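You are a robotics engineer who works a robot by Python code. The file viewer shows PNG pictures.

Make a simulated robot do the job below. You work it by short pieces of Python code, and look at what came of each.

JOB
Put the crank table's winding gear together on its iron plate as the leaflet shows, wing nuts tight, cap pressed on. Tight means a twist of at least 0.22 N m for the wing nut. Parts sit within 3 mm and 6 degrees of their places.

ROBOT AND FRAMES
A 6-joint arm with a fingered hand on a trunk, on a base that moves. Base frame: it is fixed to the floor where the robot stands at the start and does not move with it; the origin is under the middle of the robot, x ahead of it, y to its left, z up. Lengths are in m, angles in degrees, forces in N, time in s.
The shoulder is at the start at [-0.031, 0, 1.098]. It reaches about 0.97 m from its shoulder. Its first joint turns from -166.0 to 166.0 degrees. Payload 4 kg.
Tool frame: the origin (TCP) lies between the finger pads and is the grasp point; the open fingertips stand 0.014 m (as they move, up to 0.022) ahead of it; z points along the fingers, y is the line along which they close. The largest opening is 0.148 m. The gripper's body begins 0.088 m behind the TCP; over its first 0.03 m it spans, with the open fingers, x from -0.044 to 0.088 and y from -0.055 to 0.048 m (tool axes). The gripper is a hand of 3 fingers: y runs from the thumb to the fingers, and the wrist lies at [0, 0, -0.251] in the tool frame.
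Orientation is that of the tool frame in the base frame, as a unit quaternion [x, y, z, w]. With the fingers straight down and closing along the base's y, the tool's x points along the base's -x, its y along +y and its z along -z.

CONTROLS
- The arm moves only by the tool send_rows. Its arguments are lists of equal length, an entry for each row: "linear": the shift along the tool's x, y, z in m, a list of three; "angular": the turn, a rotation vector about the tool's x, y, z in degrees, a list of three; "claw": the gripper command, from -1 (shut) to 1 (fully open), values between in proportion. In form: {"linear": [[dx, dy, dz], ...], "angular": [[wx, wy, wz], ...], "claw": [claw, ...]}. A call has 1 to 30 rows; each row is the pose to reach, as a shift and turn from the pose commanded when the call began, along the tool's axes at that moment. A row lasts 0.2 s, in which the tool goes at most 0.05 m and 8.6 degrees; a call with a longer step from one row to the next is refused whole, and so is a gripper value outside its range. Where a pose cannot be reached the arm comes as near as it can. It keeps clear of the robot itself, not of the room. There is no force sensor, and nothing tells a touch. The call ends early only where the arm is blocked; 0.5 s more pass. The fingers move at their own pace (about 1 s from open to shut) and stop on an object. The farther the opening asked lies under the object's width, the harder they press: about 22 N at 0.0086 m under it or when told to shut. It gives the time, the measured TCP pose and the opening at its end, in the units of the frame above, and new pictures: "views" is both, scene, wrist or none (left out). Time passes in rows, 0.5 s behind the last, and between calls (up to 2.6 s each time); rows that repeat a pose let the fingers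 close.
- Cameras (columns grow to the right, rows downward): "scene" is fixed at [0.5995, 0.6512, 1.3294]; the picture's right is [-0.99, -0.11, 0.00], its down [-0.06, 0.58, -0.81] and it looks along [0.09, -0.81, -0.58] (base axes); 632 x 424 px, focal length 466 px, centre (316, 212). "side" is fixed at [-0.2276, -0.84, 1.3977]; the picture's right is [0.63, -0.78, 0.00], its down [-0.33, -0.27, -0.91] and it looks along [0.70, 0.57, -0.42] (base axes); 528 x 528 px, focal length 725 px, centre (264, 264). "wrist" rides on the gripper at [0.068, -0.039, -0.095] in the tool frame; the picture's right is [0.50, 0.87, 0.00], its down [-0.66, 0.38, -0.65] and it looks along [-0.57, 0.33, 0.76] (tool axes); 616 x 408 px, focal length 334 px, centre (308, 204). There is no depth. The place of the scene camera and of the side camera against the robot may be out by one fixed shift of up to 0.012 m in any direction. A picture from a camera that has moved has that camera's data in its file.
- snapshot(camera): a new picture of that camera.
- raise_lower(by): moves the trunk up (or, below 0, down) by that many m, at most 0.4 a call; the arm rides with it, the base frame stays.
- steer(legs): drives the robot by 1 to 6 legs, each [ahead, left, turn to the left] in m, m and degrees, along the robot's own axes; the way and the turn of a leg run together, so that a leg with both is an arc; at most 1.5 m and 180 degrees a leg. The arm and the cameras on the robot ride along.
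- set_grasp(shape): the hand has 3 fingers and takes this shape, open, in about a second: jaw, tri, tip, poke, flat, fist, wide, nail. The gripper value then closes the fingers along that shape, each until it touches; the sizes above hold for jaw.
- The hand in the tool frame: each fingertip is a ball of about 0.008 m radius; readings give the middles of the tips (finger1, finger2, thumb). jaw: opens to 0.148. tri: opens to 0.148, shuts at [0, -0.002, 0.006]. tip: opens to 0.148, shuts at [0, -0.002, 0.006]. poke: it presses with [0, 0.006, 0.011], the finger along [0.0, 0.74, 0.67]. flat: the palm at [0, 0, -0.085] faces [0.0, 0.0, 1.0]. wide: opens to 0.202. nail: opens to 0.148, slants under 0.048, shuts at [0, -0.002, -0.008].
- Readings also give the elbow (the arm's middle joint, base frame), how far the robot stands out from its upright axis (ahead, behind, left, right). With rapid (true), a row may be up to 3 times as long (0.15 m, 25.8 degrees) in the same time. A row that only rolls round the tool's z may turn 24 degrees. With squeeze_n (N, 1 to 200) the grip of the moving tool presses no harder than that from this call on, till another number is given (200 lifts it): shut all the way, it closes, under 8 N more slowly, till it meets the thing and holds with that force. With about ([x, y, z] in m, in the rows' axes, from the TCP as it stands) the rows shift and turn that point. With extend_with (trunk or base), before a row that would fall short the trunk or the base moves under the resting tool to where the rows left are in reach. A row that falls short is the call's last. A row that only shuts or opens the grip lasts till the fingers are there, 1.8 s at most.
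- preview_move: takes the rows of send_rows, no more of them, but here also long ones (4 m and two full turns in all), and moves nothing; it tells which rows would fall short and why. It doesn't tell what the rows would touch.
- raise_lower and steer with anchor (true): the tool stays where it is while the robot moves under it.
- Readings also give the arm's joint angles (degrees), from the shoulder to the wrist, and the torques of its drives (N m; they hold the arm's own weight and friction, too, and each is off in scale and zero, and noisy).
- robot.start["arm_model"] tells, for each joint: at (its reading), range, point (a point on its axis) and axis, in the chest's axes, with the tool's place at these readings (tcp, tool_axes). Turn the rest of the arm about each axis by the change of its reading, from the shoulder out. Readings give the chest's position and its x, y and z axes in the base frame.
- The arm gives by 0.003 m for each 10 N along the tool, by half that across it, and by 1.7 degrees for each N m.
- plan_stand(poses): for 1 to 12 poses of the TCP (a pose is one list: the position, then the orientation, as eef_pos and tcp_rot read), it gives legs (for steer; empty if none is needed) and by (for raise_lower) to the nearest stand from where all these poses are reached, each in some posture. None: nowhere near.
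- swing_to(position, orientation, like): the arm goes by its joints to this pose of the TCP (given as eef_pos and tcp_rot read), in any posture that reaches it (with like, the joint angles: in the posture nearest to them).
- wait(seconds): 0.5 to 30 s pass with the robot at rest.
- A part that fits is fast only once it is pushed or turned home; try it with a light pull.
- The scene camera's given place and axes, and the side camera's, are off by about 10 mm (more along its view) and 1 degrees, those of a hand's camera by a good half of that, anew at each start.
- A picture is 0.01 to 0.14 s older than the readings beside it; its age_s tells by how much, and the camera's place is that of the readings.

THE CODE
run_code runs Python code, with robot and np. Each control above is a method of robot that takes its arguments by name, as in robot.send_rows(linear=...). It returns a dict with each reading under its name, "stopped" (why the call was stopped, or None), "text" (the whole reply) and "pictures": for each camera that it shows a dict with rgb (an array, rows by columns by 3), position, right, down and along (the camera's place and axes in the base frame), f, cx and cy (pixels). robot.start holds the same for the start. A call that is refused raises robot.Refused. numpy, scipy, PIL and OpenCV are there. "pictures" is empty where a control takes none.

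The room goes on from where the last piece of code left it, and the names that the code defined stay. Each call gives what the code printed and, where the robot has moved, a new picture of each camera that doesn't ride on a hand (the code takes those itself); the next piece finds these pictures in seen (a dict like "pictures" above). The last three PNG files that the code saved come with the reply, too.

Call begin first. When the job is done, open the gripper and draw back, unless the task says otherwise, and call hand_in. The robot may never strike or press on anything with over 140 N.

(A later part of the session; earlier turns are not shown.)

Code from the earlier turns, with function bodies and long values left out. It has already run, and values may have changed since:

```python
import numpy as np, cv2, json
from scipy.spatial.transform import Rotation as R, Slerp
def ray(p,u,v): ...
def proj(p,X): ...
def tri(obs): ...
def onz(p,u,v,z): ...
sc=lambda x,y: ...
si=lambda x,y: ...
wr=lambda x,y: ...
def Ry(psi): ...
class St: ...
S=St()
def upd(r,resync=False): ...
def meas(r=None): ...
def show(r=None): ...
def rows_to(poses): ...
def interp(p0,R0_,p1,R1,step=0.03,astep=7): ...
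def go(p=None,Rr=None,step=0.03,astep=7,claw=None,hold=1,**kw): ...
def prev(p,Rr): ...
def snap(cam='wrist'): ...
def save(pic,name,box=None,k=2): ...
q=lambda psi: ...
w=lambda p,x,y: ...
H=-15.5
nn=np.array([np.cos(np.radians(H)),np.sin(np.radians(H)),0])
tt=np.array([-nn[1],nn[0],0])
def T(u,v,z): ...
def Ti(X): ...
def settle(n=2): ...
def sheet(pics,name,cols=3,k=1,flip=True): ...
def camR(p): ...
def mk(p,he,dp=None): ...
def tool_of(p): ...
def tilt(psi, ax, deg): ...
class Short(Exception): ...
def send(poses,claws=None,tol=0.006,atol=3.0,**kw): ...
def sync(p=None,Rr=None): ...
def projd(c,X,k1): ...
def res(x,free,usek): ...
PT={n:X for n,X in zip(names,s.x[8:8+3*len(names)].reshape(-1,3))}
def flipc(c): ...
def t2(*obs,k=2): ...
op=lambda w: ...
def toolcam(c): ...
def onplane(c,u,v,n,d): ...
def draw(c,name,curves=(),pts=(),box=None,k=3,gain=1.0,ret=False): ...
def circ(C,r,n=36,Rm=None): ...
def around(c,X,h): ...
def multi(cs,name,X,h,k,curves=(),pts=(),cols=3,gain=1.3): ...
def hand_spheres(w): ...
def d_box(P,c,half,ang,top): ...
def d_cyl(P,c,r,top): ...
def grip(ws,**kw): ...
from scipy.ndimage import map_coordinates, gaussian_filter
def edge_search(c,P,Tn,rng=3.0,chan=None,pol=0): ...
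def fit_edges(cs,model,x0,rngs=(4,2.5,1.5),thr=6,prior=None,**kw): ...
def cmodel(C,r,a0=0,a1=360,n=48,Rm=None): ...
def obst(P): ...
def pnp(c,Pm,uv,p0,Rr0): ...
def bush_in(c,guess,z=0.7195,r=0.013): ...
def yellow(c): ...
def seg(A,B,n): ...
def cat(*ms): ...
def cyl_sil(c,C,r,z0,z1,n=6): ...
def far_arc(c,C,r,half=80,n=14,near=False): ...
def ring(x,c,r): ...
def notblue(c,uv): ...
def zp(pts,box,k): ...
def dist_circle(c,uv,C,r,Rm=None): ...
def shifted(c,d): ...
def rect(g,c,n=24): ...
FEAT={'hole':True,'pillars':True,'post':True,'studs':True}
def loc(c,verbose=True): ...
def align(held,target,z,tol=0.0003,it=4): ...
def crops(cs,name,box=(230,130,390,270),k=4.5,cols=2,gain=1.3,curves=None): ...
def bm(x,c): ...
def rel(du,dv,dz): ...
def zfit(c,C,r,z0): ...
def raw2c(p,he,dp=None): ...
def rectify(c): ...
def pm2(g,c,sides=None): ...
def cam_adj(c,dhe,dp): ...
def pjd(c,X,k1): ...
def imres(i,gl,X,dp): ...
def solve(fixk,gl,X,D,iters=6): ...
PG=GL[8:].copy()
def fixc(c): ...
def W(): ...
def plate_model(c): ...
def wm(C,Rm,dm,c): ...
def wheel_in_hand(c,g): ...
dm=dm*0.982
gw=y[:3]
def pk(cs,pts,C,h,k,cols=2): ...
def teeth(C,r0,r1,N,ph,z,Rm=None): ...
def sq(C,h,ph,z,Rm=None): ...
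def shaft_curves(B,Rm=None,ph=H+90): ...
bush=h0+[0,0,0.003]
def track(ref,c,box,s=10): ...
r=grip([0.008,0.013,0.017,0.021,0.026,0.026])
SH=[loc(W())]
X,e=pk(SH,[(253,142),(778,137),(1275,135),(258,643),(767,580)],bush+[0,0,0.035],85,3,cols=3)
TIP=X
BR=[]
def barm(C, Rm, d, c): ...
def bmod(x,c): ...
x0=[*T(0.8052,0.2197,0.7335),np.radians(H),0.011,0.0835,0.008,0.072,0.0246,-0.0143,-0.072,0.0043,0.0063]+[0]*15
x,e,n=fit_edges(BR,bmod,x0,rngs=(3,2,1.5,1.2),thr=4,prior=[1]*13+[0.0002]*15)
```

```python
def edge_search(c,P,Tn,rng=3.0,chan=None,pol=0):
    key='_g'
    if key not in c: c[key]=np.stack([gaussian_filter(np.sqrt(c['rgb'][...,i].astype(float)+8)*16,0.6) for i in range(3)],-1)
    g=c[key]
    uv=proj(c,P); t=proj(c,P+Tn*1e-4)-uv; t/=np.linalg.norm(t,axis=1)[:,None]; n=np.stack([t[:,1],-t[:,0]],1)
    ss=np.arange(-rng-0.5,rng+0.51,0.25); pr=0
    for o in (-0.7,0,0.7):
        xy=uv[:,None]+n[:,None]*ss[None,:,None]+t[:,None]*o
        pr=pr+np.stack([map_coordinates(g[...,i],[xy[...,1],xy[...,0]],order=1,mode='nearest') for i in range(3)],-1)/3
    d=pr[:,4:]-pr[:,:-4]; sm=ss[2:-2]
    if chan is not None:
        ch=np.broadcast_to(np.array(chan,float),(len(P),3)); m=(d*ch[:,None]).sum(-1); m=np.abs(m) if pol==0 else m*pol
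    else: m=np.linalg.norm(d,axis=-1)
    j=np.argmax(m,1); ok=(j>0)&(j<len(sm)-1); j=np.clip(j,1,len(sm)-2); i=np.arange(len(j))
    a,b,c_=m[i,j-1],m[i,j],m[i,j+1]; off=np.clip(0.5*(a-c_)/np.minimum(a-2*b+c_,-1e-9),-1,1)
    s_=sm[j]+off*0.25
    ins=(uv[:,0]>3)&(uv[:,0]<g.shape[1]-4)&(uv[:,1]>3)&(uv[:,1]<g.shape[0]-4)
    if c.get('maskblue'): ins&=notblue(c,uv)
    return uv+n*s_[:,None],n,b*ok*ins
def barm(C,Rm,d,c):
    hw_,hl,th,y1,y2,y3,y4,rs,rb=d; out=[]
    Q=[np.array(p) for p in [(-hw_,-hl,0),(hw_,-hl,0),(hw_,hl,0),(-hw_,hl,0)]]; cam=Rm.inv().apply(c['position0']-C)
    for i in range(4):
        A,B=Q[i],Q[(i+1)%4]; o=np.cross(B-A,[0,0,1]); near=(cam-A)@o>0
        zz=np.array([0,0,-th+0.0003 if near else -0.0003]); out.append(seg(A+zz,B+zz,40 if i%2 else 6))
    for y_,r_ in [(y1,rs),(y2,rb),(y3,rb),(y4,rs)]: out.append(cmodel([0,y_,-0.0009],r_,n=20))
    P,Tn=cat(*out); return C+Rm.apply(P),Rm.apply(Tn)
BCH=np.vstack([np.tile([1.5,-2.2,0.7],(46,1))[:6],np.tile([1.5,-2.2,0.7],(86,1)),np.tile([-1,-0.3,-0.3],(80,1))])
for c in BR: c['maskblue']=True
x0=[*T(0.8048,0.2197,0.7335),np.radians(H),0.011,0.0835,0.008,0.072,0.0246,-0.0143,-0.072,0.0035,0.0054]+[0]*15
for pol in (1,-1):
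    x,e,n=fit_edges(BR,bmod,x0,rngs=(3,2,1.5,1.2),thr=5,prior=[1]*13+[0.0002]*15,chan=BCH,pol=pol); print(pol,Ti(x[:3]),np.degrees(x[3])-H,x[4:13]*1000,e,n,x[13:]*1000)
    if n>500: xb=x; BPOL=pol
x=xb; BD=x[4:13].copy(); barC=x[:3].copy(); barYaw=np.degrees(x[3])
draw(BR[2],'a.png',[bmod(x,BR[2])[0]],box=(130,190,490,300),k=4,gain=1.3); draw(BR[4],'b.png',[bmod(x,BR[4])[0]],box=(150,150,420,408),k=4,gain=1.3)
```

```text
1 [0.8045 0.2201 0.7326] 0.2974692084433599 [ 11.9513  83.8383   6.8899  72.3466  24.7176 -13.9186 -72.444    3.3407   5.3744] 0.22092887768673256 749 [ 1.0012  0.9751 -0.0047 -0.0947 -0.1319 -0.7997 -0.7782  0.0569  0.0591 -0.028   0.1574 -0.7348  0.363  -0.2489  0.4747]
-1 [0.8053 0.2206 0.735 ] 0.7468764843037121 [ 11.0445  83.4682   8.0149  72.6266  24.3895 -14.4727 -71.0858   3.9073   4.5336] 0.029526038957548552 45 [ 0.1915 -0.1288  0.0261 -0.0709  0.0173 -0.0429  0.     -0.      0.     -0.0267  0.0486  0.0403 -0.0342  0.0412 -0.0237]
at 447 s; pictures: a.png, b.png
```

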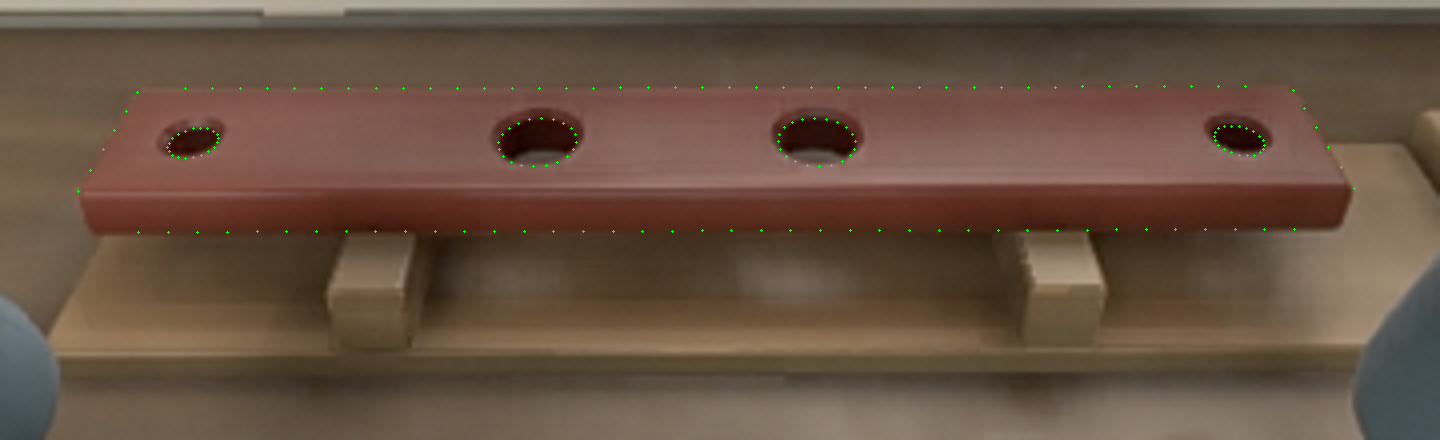

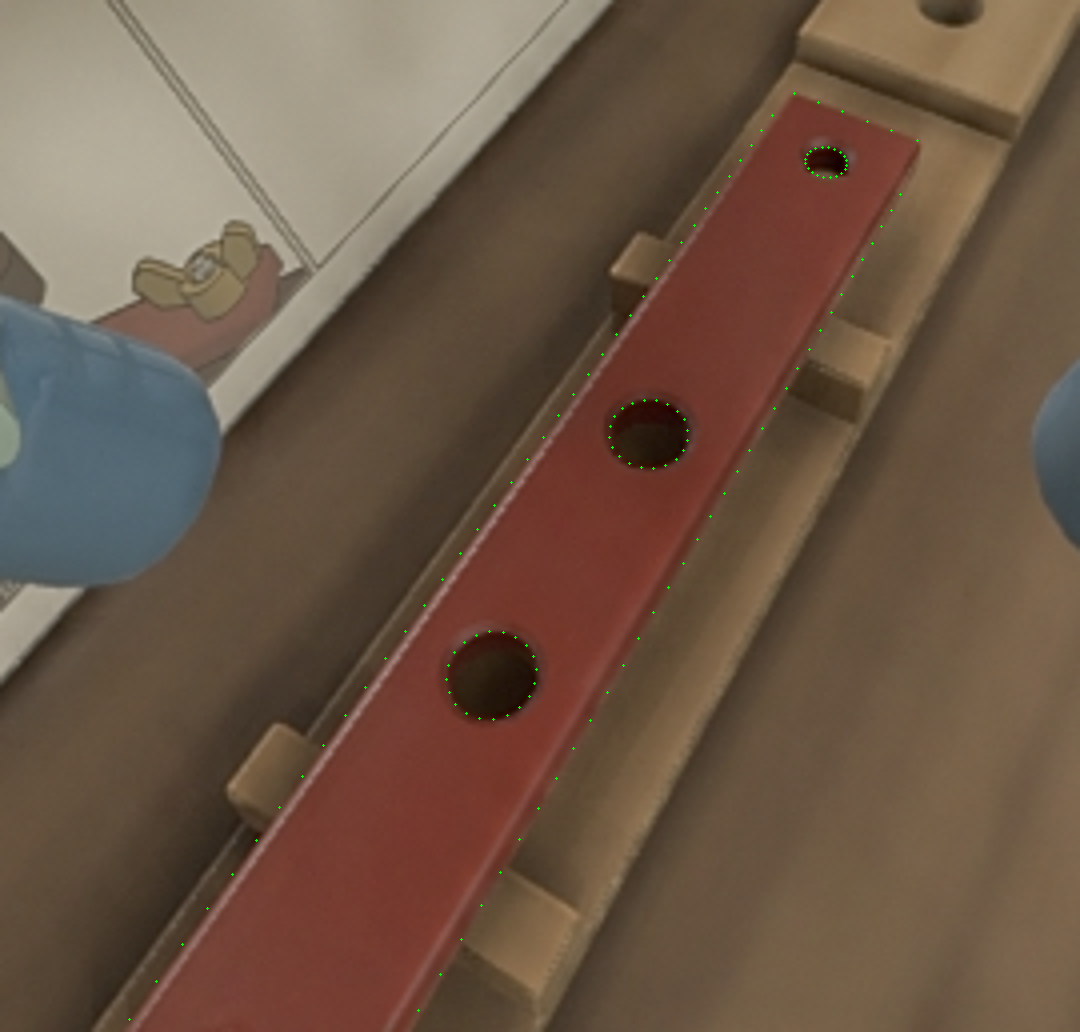

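```python
BD=np.array([11.7,83.4,7.6,71.95,24.6,-14.1,-71.95,3.35,5.35])*1e-3
def bar_fit(c,C,Rm,rngs=(5,3,2,1.5),pr=(1,1,1,1,1,1)):
    c['maskblue']=True
    x,e,n=fit_edges([c],lambda x,c:barm(C+x[:3],R.from_rotvec(x[3:])*Rm,BD,c),np.zeros(6),rngs=rngs,thr=5,chan=BCH,pol=1,prior=pr)
    return C+x[:3],R.from_rotvec(x[3:])*Rm,e,n
Rbar=R.from_euler('z',barYaw,degrees=True)
pb_=T(0.8113,0.2201,0)
go([*pb_[:2],0.775],-105.2,claw=op(0.046),step=0.012,hold=2); go([*pb_[:2],0.752],step=0.008,hold=2); c0=W()
C,Rm,e,n=bar_fit(c0,np.array([*barC[:2],0.7333]),Rbar,pr=(1,1,0.0003,0.002,0.002,1)); print(Ti(C),Ti((Rm*Rbar.inv()).as_rotvec(degrees=True)),e,n,'in tool',c0['tR'].inv().apply(C-c0['tp'])*1000)
draw(c0,'a.png',[barm(C,Rm,BD,c0)[0]],k=2,gain=1.2)
```

```text
[0.8052 0.2211 0.7341] [-0.0375 -0.0268 -0.1785] 0.29737067271090223 129 in tool [ 0.2654 -6.3673 19.1546]
at 449 s; pictures: scene, side, a.png
```

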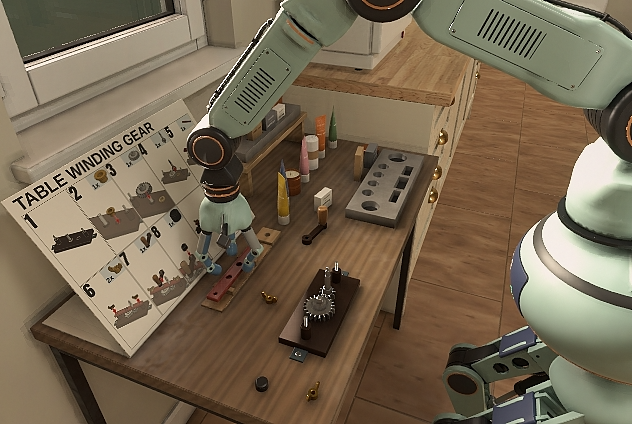

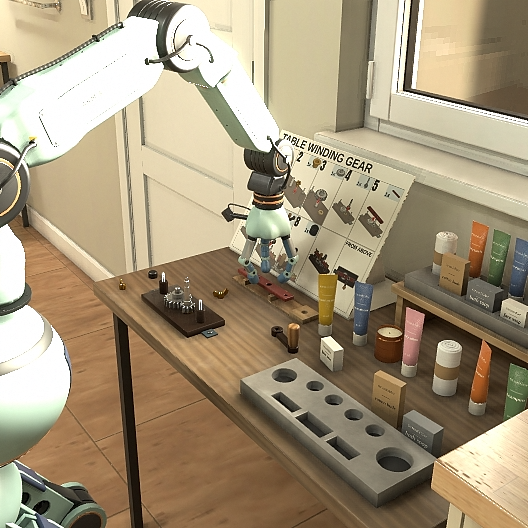

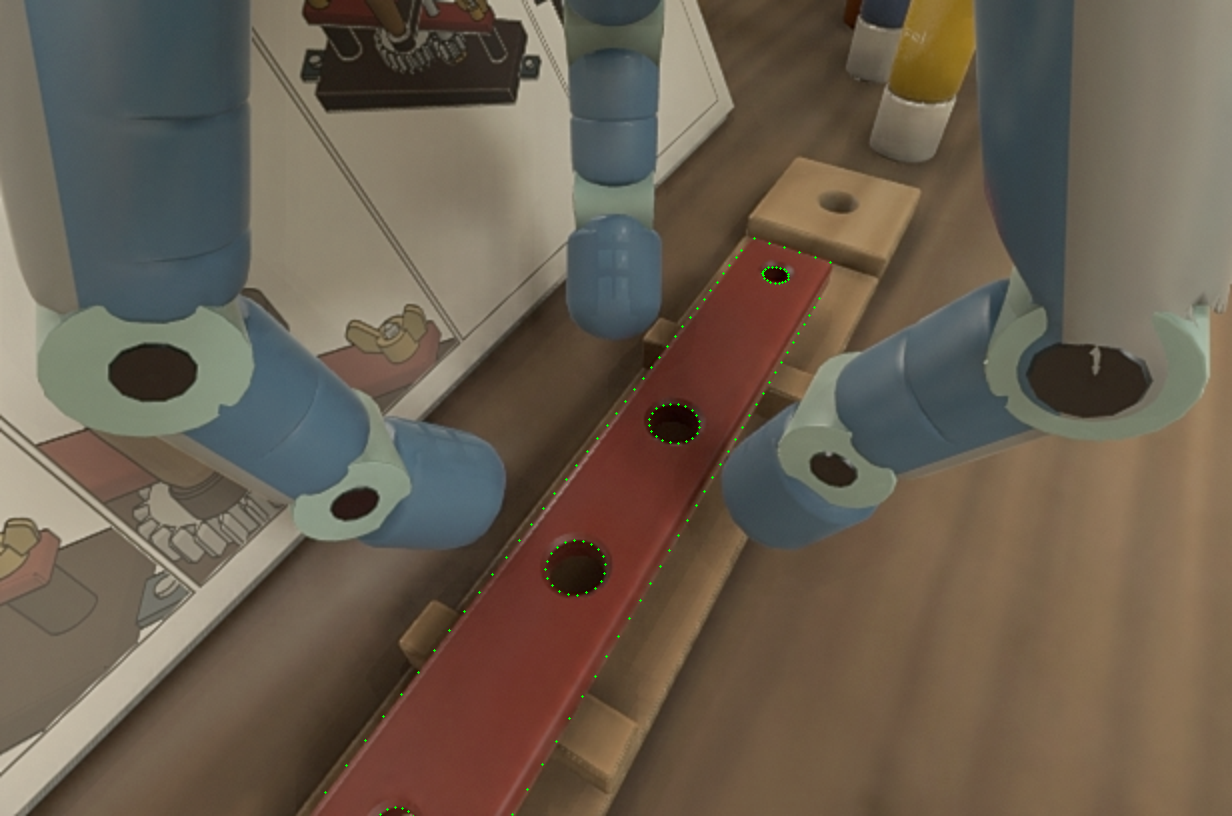

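```python
def bar_hand(c,Ct,Rt,**kw):
    C,Rm,e,n=bar_fit(c,c['tp']+c['tR'].apply(Ct),c['tR']*Rt,**kw)
    Ct=c['tR'].inv().apply(C-c['tp']); Rt=c['tR'].inv()*Rm
    print('  bar in tool',np.round(Ct*1000,2),'rot(tool xyz)',np.round((Rt*Rt0.inv()).as_rotvec(degrees=True),2),round(e,2),n); return Ct,Rt
Rt0=Ry(-105.5).inv()*R.from_euler('z',H,degrees=True)
r=go(S.p-[0,0,0.0176],step=0.004,hold=2); print(r['opening']); c0=W(); Ct,Rt=bar_hand(c0,np.array([0.0003,-0.0064,0.0015]),Rt0)
r=grip([0.041,0.037,0.033,0.029,0.024,0.018,0.01,0,0],squeeze_n=9); print(r['opening'],r['fingertips']); c1=W(); Ct,Rt=bar_hand(c1,Ct,Rt,rngs=(8,5,3,2,1.5))
r=go(S.p+[0,0,0.008],step=0.003,hold=2); c2=W(); Ct,Rt=bar_hand(c2,Ct,Rt)
r=upd(robot.wait(seconds=5)); print(r['opening'],r['fingertips']); c3=W(); Ct,Rt=bar_hand(c3,Ct,Rt)
crops([c0,c1,c2,c3],'a.png',box=(160,70,460,408),k=2.2,gain=1.2,curves=lambda c:[barm(c['tp']+c['tR'].apply(Ct),c['tR']*Rt,BD,c)[0]])
```

```text
0.0462
  bar in tool [-0.14 -6.88  0.29] rot(tool xyz) [ 1.   -0.16  0.07] 0.21 136
0.0322 [[0.0151, 0.0099, 0.0039], [-0.0152, 0.0092, 0.0039], [-0.0002, -0.025, 0.0059]]
  bar in tool [-0.17 -7.1   0.46] rot(tool xyz) [ 0.75 -0.22  0.06] 0.24 129
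  bar in tool [-0.46 -8.16  0.85] rot(tool xyz) [-1.77  0.74  0.84] 0.25 124
0.0315 [[0.0147, 0.0089, 0.0042], [-0.016, 0.0086, 0.0044], [0.0005, -0.0258, 0.006]]
  bar in tool [-0.23 -8.05  0.98] rot(tool xyz) [-1.56  0.26  0.1 ] 0.24 120
at 460 s; pictures: scene, side, a.png
```

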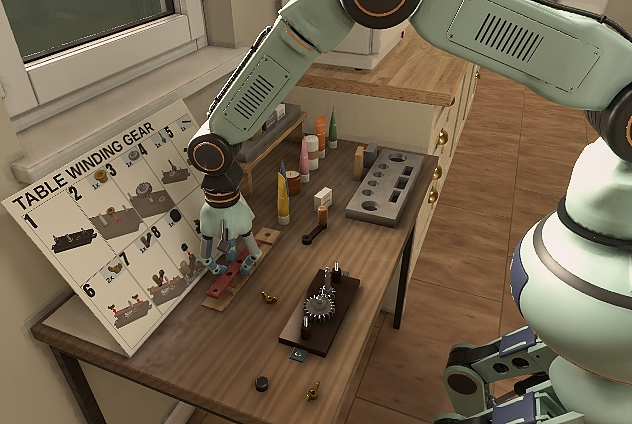

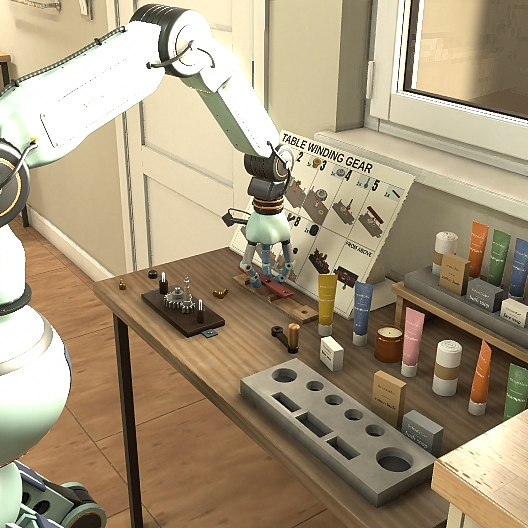

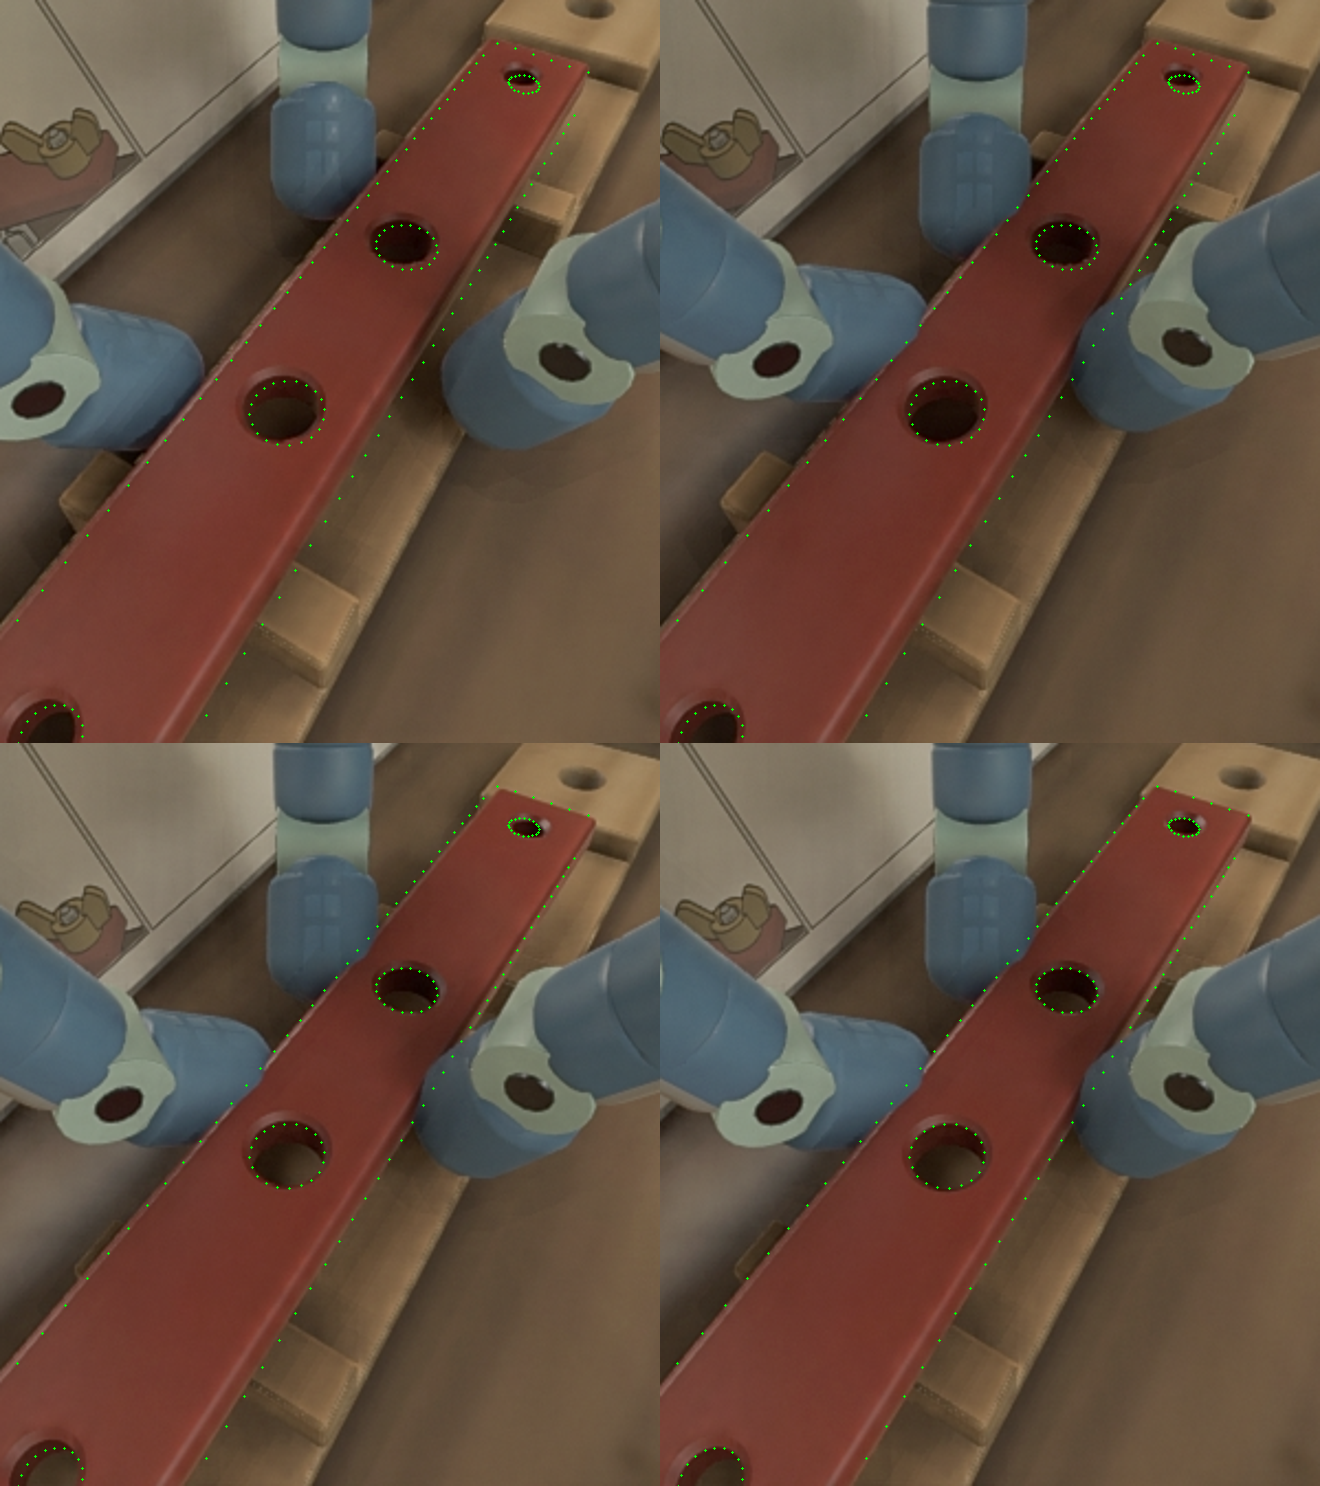

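```python
c0['maskblue']=True
Cw=c0['tp']+c0['tR'].apply([-0.00014,-0.00688,0.0005])
x,e,n=fit_edges([c0],lambda x,c:barm(Cw+x[:3],R.from_rotvec([0,0,x[3]])*Rbar,np.r_[x[4],BD[1],x[5],BD[3:7],x[6:8]],c),[0,0,0,0,0.0113,0.0078,0.0034,0.0054],rngs=(3,2,1.5),thr=5,chan=BCH,pol=1); print(x*1000,e,n, c0['tR'].inv().apply(Cw+x[:3]-c0['tp'])*1000)
BD[0]=x[4];BD[2]=x[5];BD[7:9]=x[6:8]
Ct,Rt=bar_hand(c3,Ct,Rt)
go(S.p+T(-0.01,0,0.02),step=0.006); go(T(0.72,0.235,0.80),step=0.012); go(T(0.70,0.24,0.84),step=0.012)
go(Rr=-15.5,astep=6); go(Rr=74.5,astep=6); 
r=go(T(0.6184-0.008,0.2402,0.835),step=0.01,hold=3); print(r['opening']); show()
FEAT.update(post=False,pillars=True,studs=True)
c=loc(W()); Ct,Rt=bar_hand(c,Ct,Rt)
draw(c,'a.png',[barm(c['tp']+c['tR'].apply(Ct),c['tR']*Rt,BD,c)[0],plate_model(c)[0]],k=2.3,gain=1.2)
```

```text
[-0.0485  0.034   0.2896 -2.2209 11.5434  8.3085  3.3367  5.3838] 0.21037134512527914 127 [-0.1195 -6.9346  0.2102]
  bar in tool [-0.15 -8.09  0.8 ] rot(tool xyz) [-1.51  0.35  0.1 ] 0.32 120
0.0307
t 473.2 pos [0.6538 0.0692 0.8362] err mm [1.4 0.9 1.2] rot err [-0.07  0.09 -0.1 ] open 0.0307 stopped None
  q [-21.8, 25.3, 0.0, 123.3, -8.7, 23.5, -150.3] tau [-1.29, -15.4, 1.87, -3.64, -0.13, -0.13, 0.1]
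 loc d [ 0.4   0.06 -0.05] [-0.   -0.01  0.01] med 0.06 16  true-cmd [1.09 3.36 2.48]
  bar in tool [-0.29 -7.11  0.98] rot(tool xyz) [-1.35  0.03 -0.09] 0.12 119
at 473 s; pictures: scene, side, a.png
```

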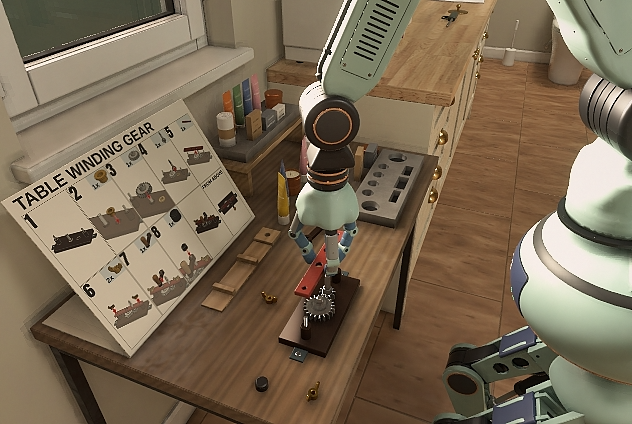

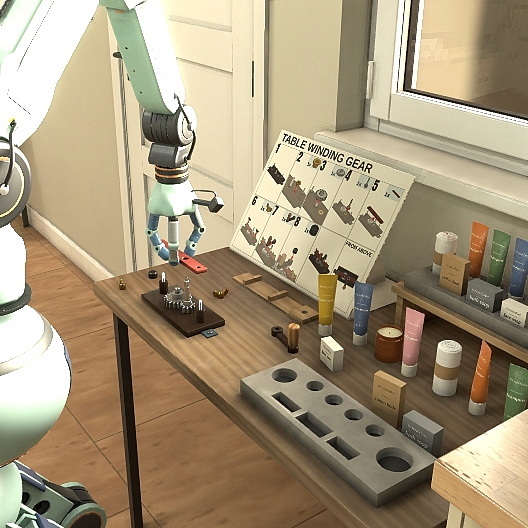

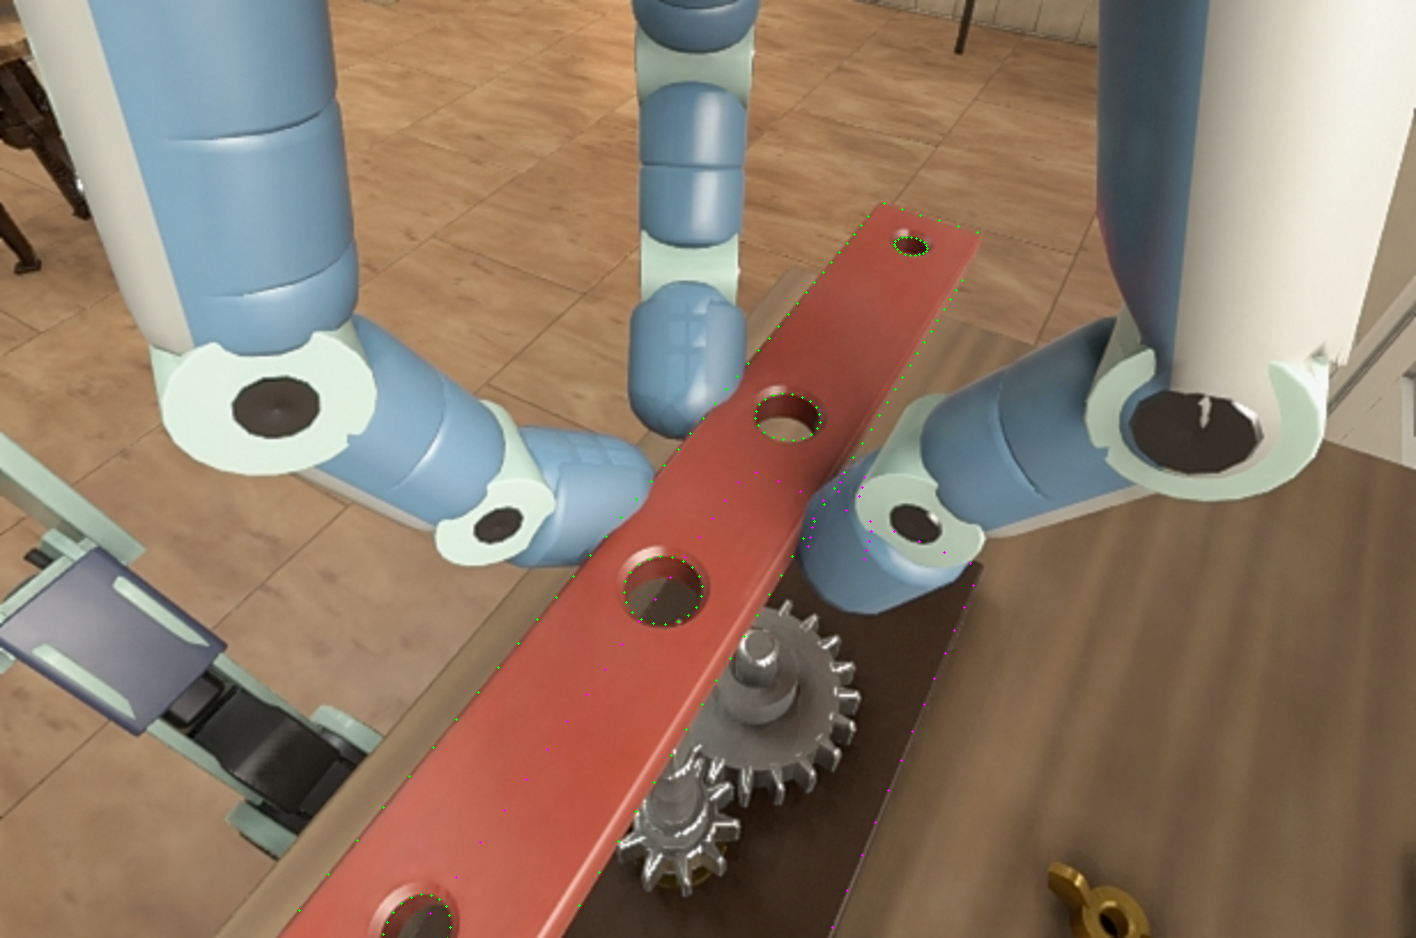

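```python
def notred(c,uv):
    a=cv2.GaussianBlur(c['rgb'],(0,0),1.0).astype(float); m=((a[...,0]>1.55*a[...,1])&(a[...,0]>70)&(a[...,1]<1.45*a[...,2])).astype(np.uint8)
    m=cv2.dilate(cv2.morphologyEx(m,cv2.MORPH_OPEN,np.ones((5,5),np.uint8)),np.ones((9,9),np.uint8))
    return m[np.clip(uv[:,1].round().astype(int),0,407),np.clip(uv[:,0].round().astype(int),0,615)]==0
def barmask(c,uv,C,Rm):
    Q=np.array([(sx*0.0125,sy*0.085,z) for sx in (-1,1) for sy in (-1,1) for z in (0,-0.0085)]); hull=cv2.convexHull(proj(c,C+Rm.apply(Q)).astype(np.float32))
    return np.array([cv2.pointPolygonTest(hull,(float(a),float(b)),True)<-3 for a,b in uv])
FEAT['wheel']=True; HB=[None]
def plate_model(c):
    P,Tn=pm2(PG,c); k=np.ones(len(P),bool)
    if not FEAT['pillars']: k[60:76]=False
    if not FEAT['post']: k[76:84]=False
    if not FEAT['studs']: k[84:]=False
    P,Tn=P[k],Tn[k]
    if FEAT['wheel']: P,Tn=cat((P,Tn),cmodel(gw-[0,0,dm[3]],dm[2],n=60),far_arc(c,gw,dm[0],70,10,True),far_arc(c,gw-[0,0,dm[3]],dm[0],50,8,True))
    if HB[0] is not None:
        C,Rm=HB[0](c); k=barmask(c,proj(c,P),C,Rm); P,Tn=P[k],Tn[k]
    return P,Tn
HB[0]=lambda c:(c['tp']+c['tR'].apply(Ct),c['tR']*Rt)
Rdes=R.from_euler('z',H+180.24,degrees=True); barDes=(PT['studL']+PT['studR'])/2
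def bar_err(c):
    C=c['tp']+c['tR'].apply(Ct); Rm=c['tR']*Rt
    hb=lambda y_:C+Rm.apply([0,y_,-0.008])
    print('   holes-pins: studR',np.round(Ti(hb(BD[3])-PT['studR'])*1000,1),'shaft',np.round(Ti(hb(BD[4])-TIP)*1000,1),'post',np.round(Ti(hb(BD[5])-PT['post'])*1000,1),'studL',np.round(Ti(hb(BD[6])-PT['studL'])*1000,1),'rot',np.round(Ti((Rm*Rdes.inv()).as_rotvec(degrees=True)),2))
    return C,Rm,hb
c=loc(W()); Ct,Rt=bar_hand(c,Ct,Rt); C,Rm,hb=bar_err(c)
dR=Rdes*Rm.inv(); tgt=np.array([*TIP[:2],0.803])
newp=tgt+dR.apply(c['tp']-hb(BD[4]))+(c['cp']-c['tp'])
go(newp+[0,0,0.008],dR*S.R,step=0.006,astep=1); go(newp,step=0.004,hold=3)
c=loc(W()); Ct,Rt=bar_hand(c,Ct,Rt); C,Rm,hb=bar_err(c)
draw(c,'a.png',[barm(C,Rm,BD,c)[0],plate_model(c)[0],circ(TIP,0.0024,12)],k=2.3,gain=1.2)
```

```text
loc d [ 0.37 -0.5  -0.02] [-0.   -0.01  0.  ] med 0.32 41  true-cmd [1.06 2.8  2.51]
  bar in tool [-0.29 -7.11  0.98] rot(tool xyz) [-1.26  0.03 -0.09] 0.11 117
   holes-pins: studR [-0.3  3.1 59.3] shaft [ 0.3  2.6 31.4] post [-0.   3.  71.5] studL [ 0.3  3.1 58.8] rot [-0.22  1.26 -0.24]
 loc d [ 1.4  -0.92  0.03] [-0.   -0.01 -0.  ] med 0.16 37  true-cmd [ 0.91  2.47 -0.92]
  bar in tool [-0.31 -7.12  1.2 ] rot(tool xyz) [-2.4  -0.06 -0.1 ] 0.17 129
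   holes-pins: studR [-0.6  0.2 29.4] shaft [-0.3 -0.2  2. ] post [-0.8  0.2 42.4] studL [-0.9  0.2 30.3] rot [0.35 1.25 0.13]
at 476 s; pictures: scene, side, a.png
```

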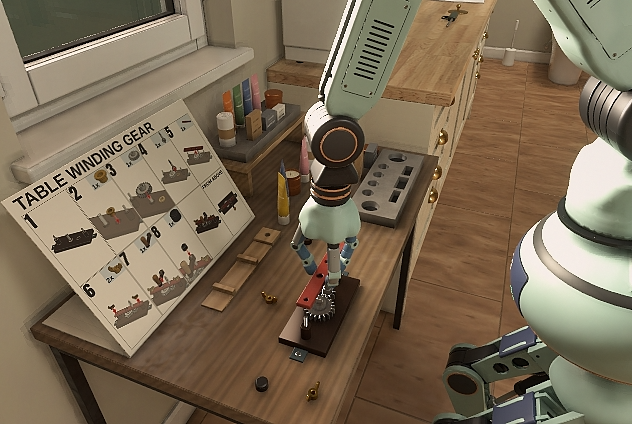

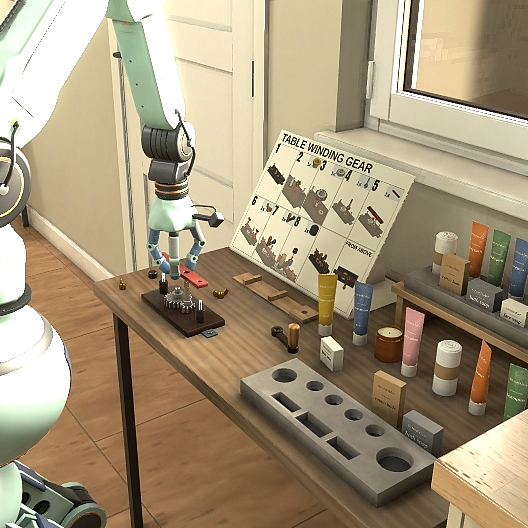

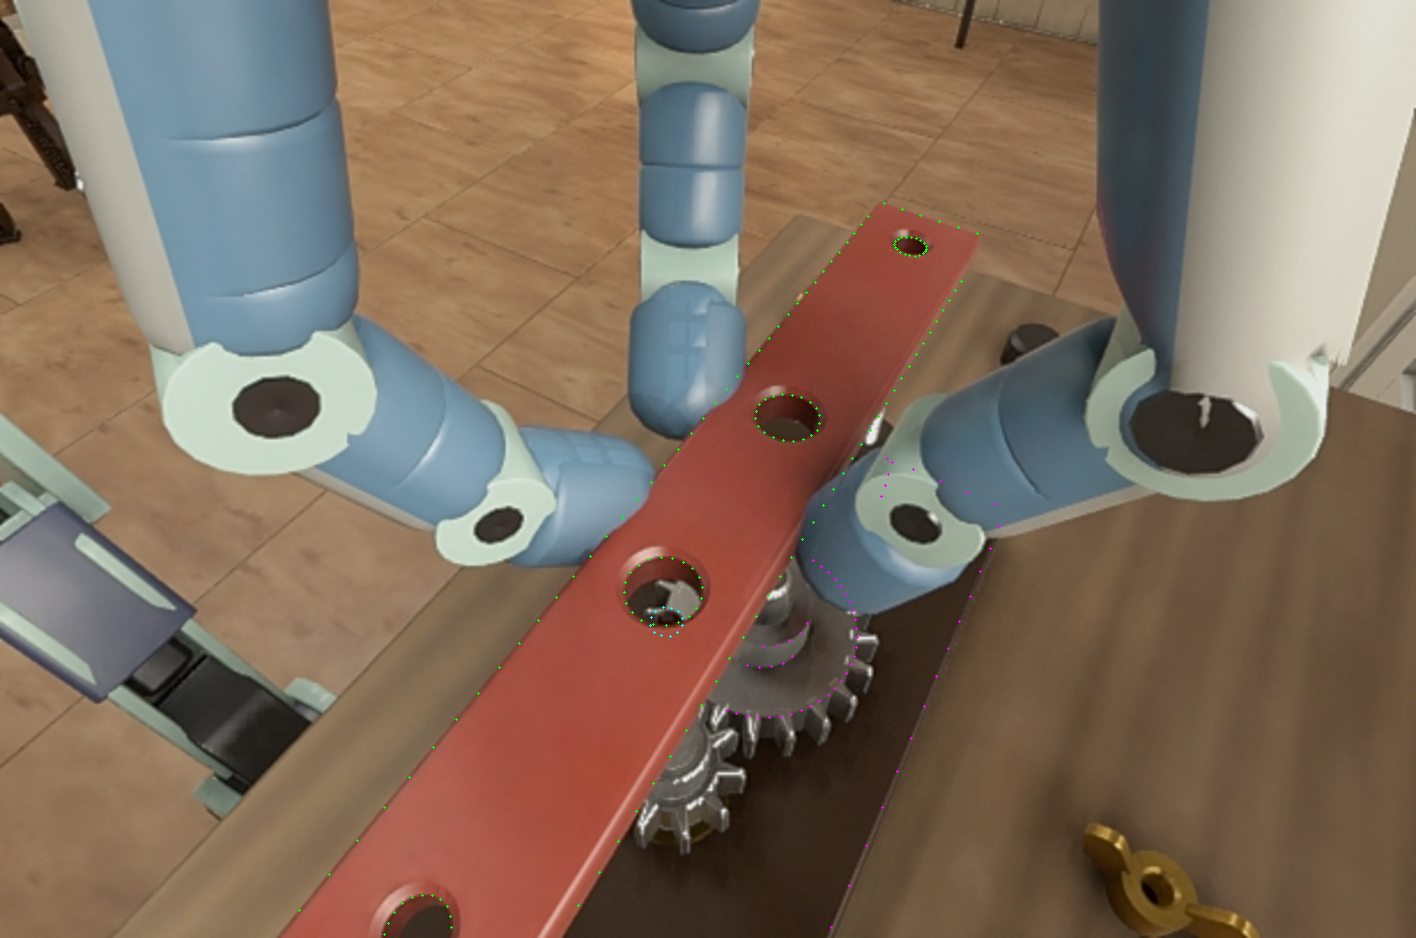

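```python
import inspect
c=loc(W()); Ct,Rt=bar_hand(c,Ct,Rt); C,Rm,hb=bar_err(c)
save(c,'a.png',None,2)
print(BD)
```

```text
 loc d [ 1.41 -0.91  0.03] [-0.   -0.01 -0.  ] med 0.17 38  true-cmd [ 0.92  2.47 -0.92]
  bar in tool [-0.31 -7.12  1.2 ] rot(tool xyz) [-2.51 -0.06 -0.1 ] 0.18 131
   holes-pins: studR [-0.6  0.2 29.4] shaft [-0.3 -0.2  2. ] post [-0.8  0.2 42.4] studL [-0.9  0.2 30.3] rot [0.35 1.36 0.14]
[ 0.0115  0.0834  0.0083  0.072   0.0246 -0.0141 -0.072   0.0033  0.0054]
at 476 s; pictures: a.png
```

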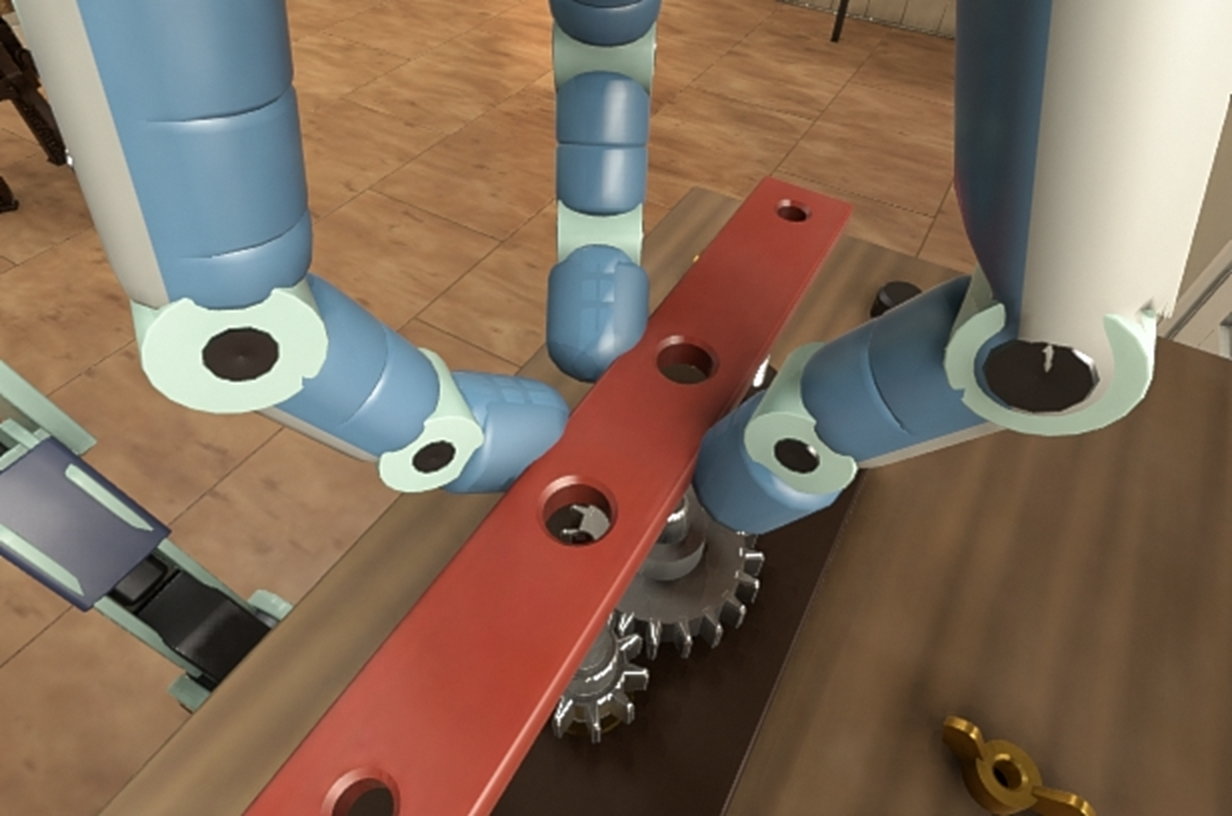

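```python
cs=[]
def bstep(du,dv,dz):
    global Ct,Rt
    go(S.p+nn*du*1e-3+tt*dv*1e-3+np.array([0,0,dz*1e-3]),S.R,step=0.003,hold=1)
    c=loc(W()); Ct,Rt=bar_hand(c,Ct,Rt); C,Rm,hb=bar_err(c)
    print('   open',S.last['opening'] if 'opening' in S.last else [k for k in S.last])
    cs.append(c)
bstep(0.5,0,-6)
bstep(0,0,-5)
crops(cs,'a.png',box=(220,150,400,390),k=3.5,cols=2)
```

```text
loc d [-1.23  0.16  0.04] [0. 0. 0.] med 0.12 30  true-cmd [0.55 1.99 0.45]
  bar in tool [-0.29 -7.14  1.13] rot(tool xyz) [-2.26  0.02 -0.14] 0.18 133
   holes-pins: studR [-0.4 -0.3 24.9] shaft [-0.1 -0.8 -2.5] post [-0.7 -0.3 37.8] studL [-0.7 -0.3 25.6] rot [0.29 1.19 0.13]
   open 0.031
 loc d [-0.07 -0.06 -0.  ] [-0.    0.    0.01] med 0.11 32  true-cmd [0.27 2.06 0.85]
  bar in tool [-0.28 -7.15  1.13] rot(tool xyz) [-2.26  0.01 -0.13] 0.18 129
   holes-pins: studR [-0.6 -0.2 20.3] shaft [-0.3 -0.7 -7.1] post [-0.9 -0.3 33.3] studL [-1.  -0.2 21. ] rot [0.28 0.97 0.17]
   open 0.031
at 477 s; pictures: scene, side, a.png
```

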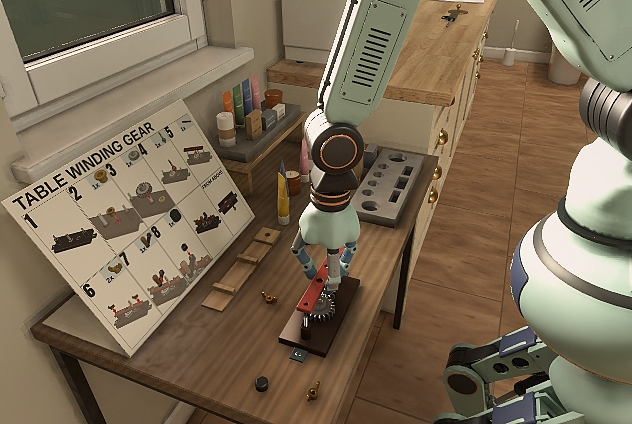

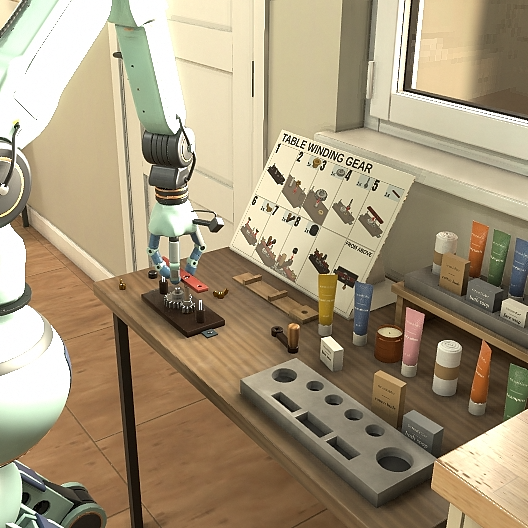

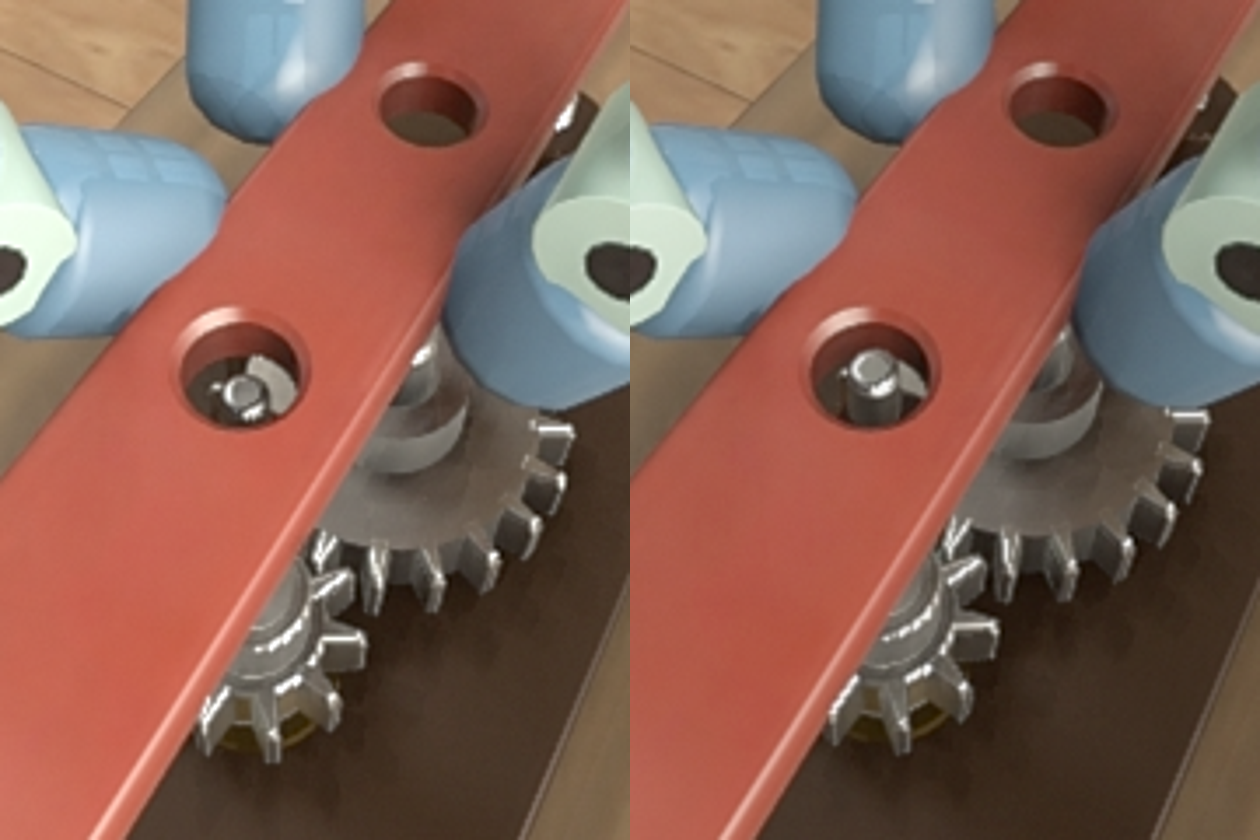

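```python
cs=[]
bstep(0.5,0.6,-3.5)
bstep(0,0,-4)
crops(cs,'a.png',box=(220,150,400,390),k=3.5,cols=2)
```

```text
loc d [0.1  0.24 0.08] [ 0.01 -0.   -0.01] med 0.1 28  true-cmd [0.73 2.06 0.14]
  bar in tool [-0.29 -7.11  1.15] rot(tool xyz) [-2.25  0.07 -0.06] 0.19 129
   holes-pins: studR [ 0.2  0.4 16.1] shaft [  0.6  -0.1 -11.3] post [-0.   0.3 29. ] studL [-0.1  0.4 16.8] rot [0.25 1.1  0.12]
   open 0.031
 loc d [0.71 0.31 0.02] [ 0. -0.  0.] med 0.13 28  true-cmd [1.08 1.5  0.89]
  bar in tool [-0.3  -7.1   1.23] rot(tool xyz) [-2.52  0.01 -0.1 ] 0.17 127
   holes-pins: studR [ 0.5 -0.2 12.7] shaft [  0.9  -0.6 -14.7] post [ 0.3 -0.2 25.7] studL [ 0.3 -0.2 13.5] rot [0.33 1.33 0.08]
   open 0.031
at 479 s; pictures: scene, side, a.png
```

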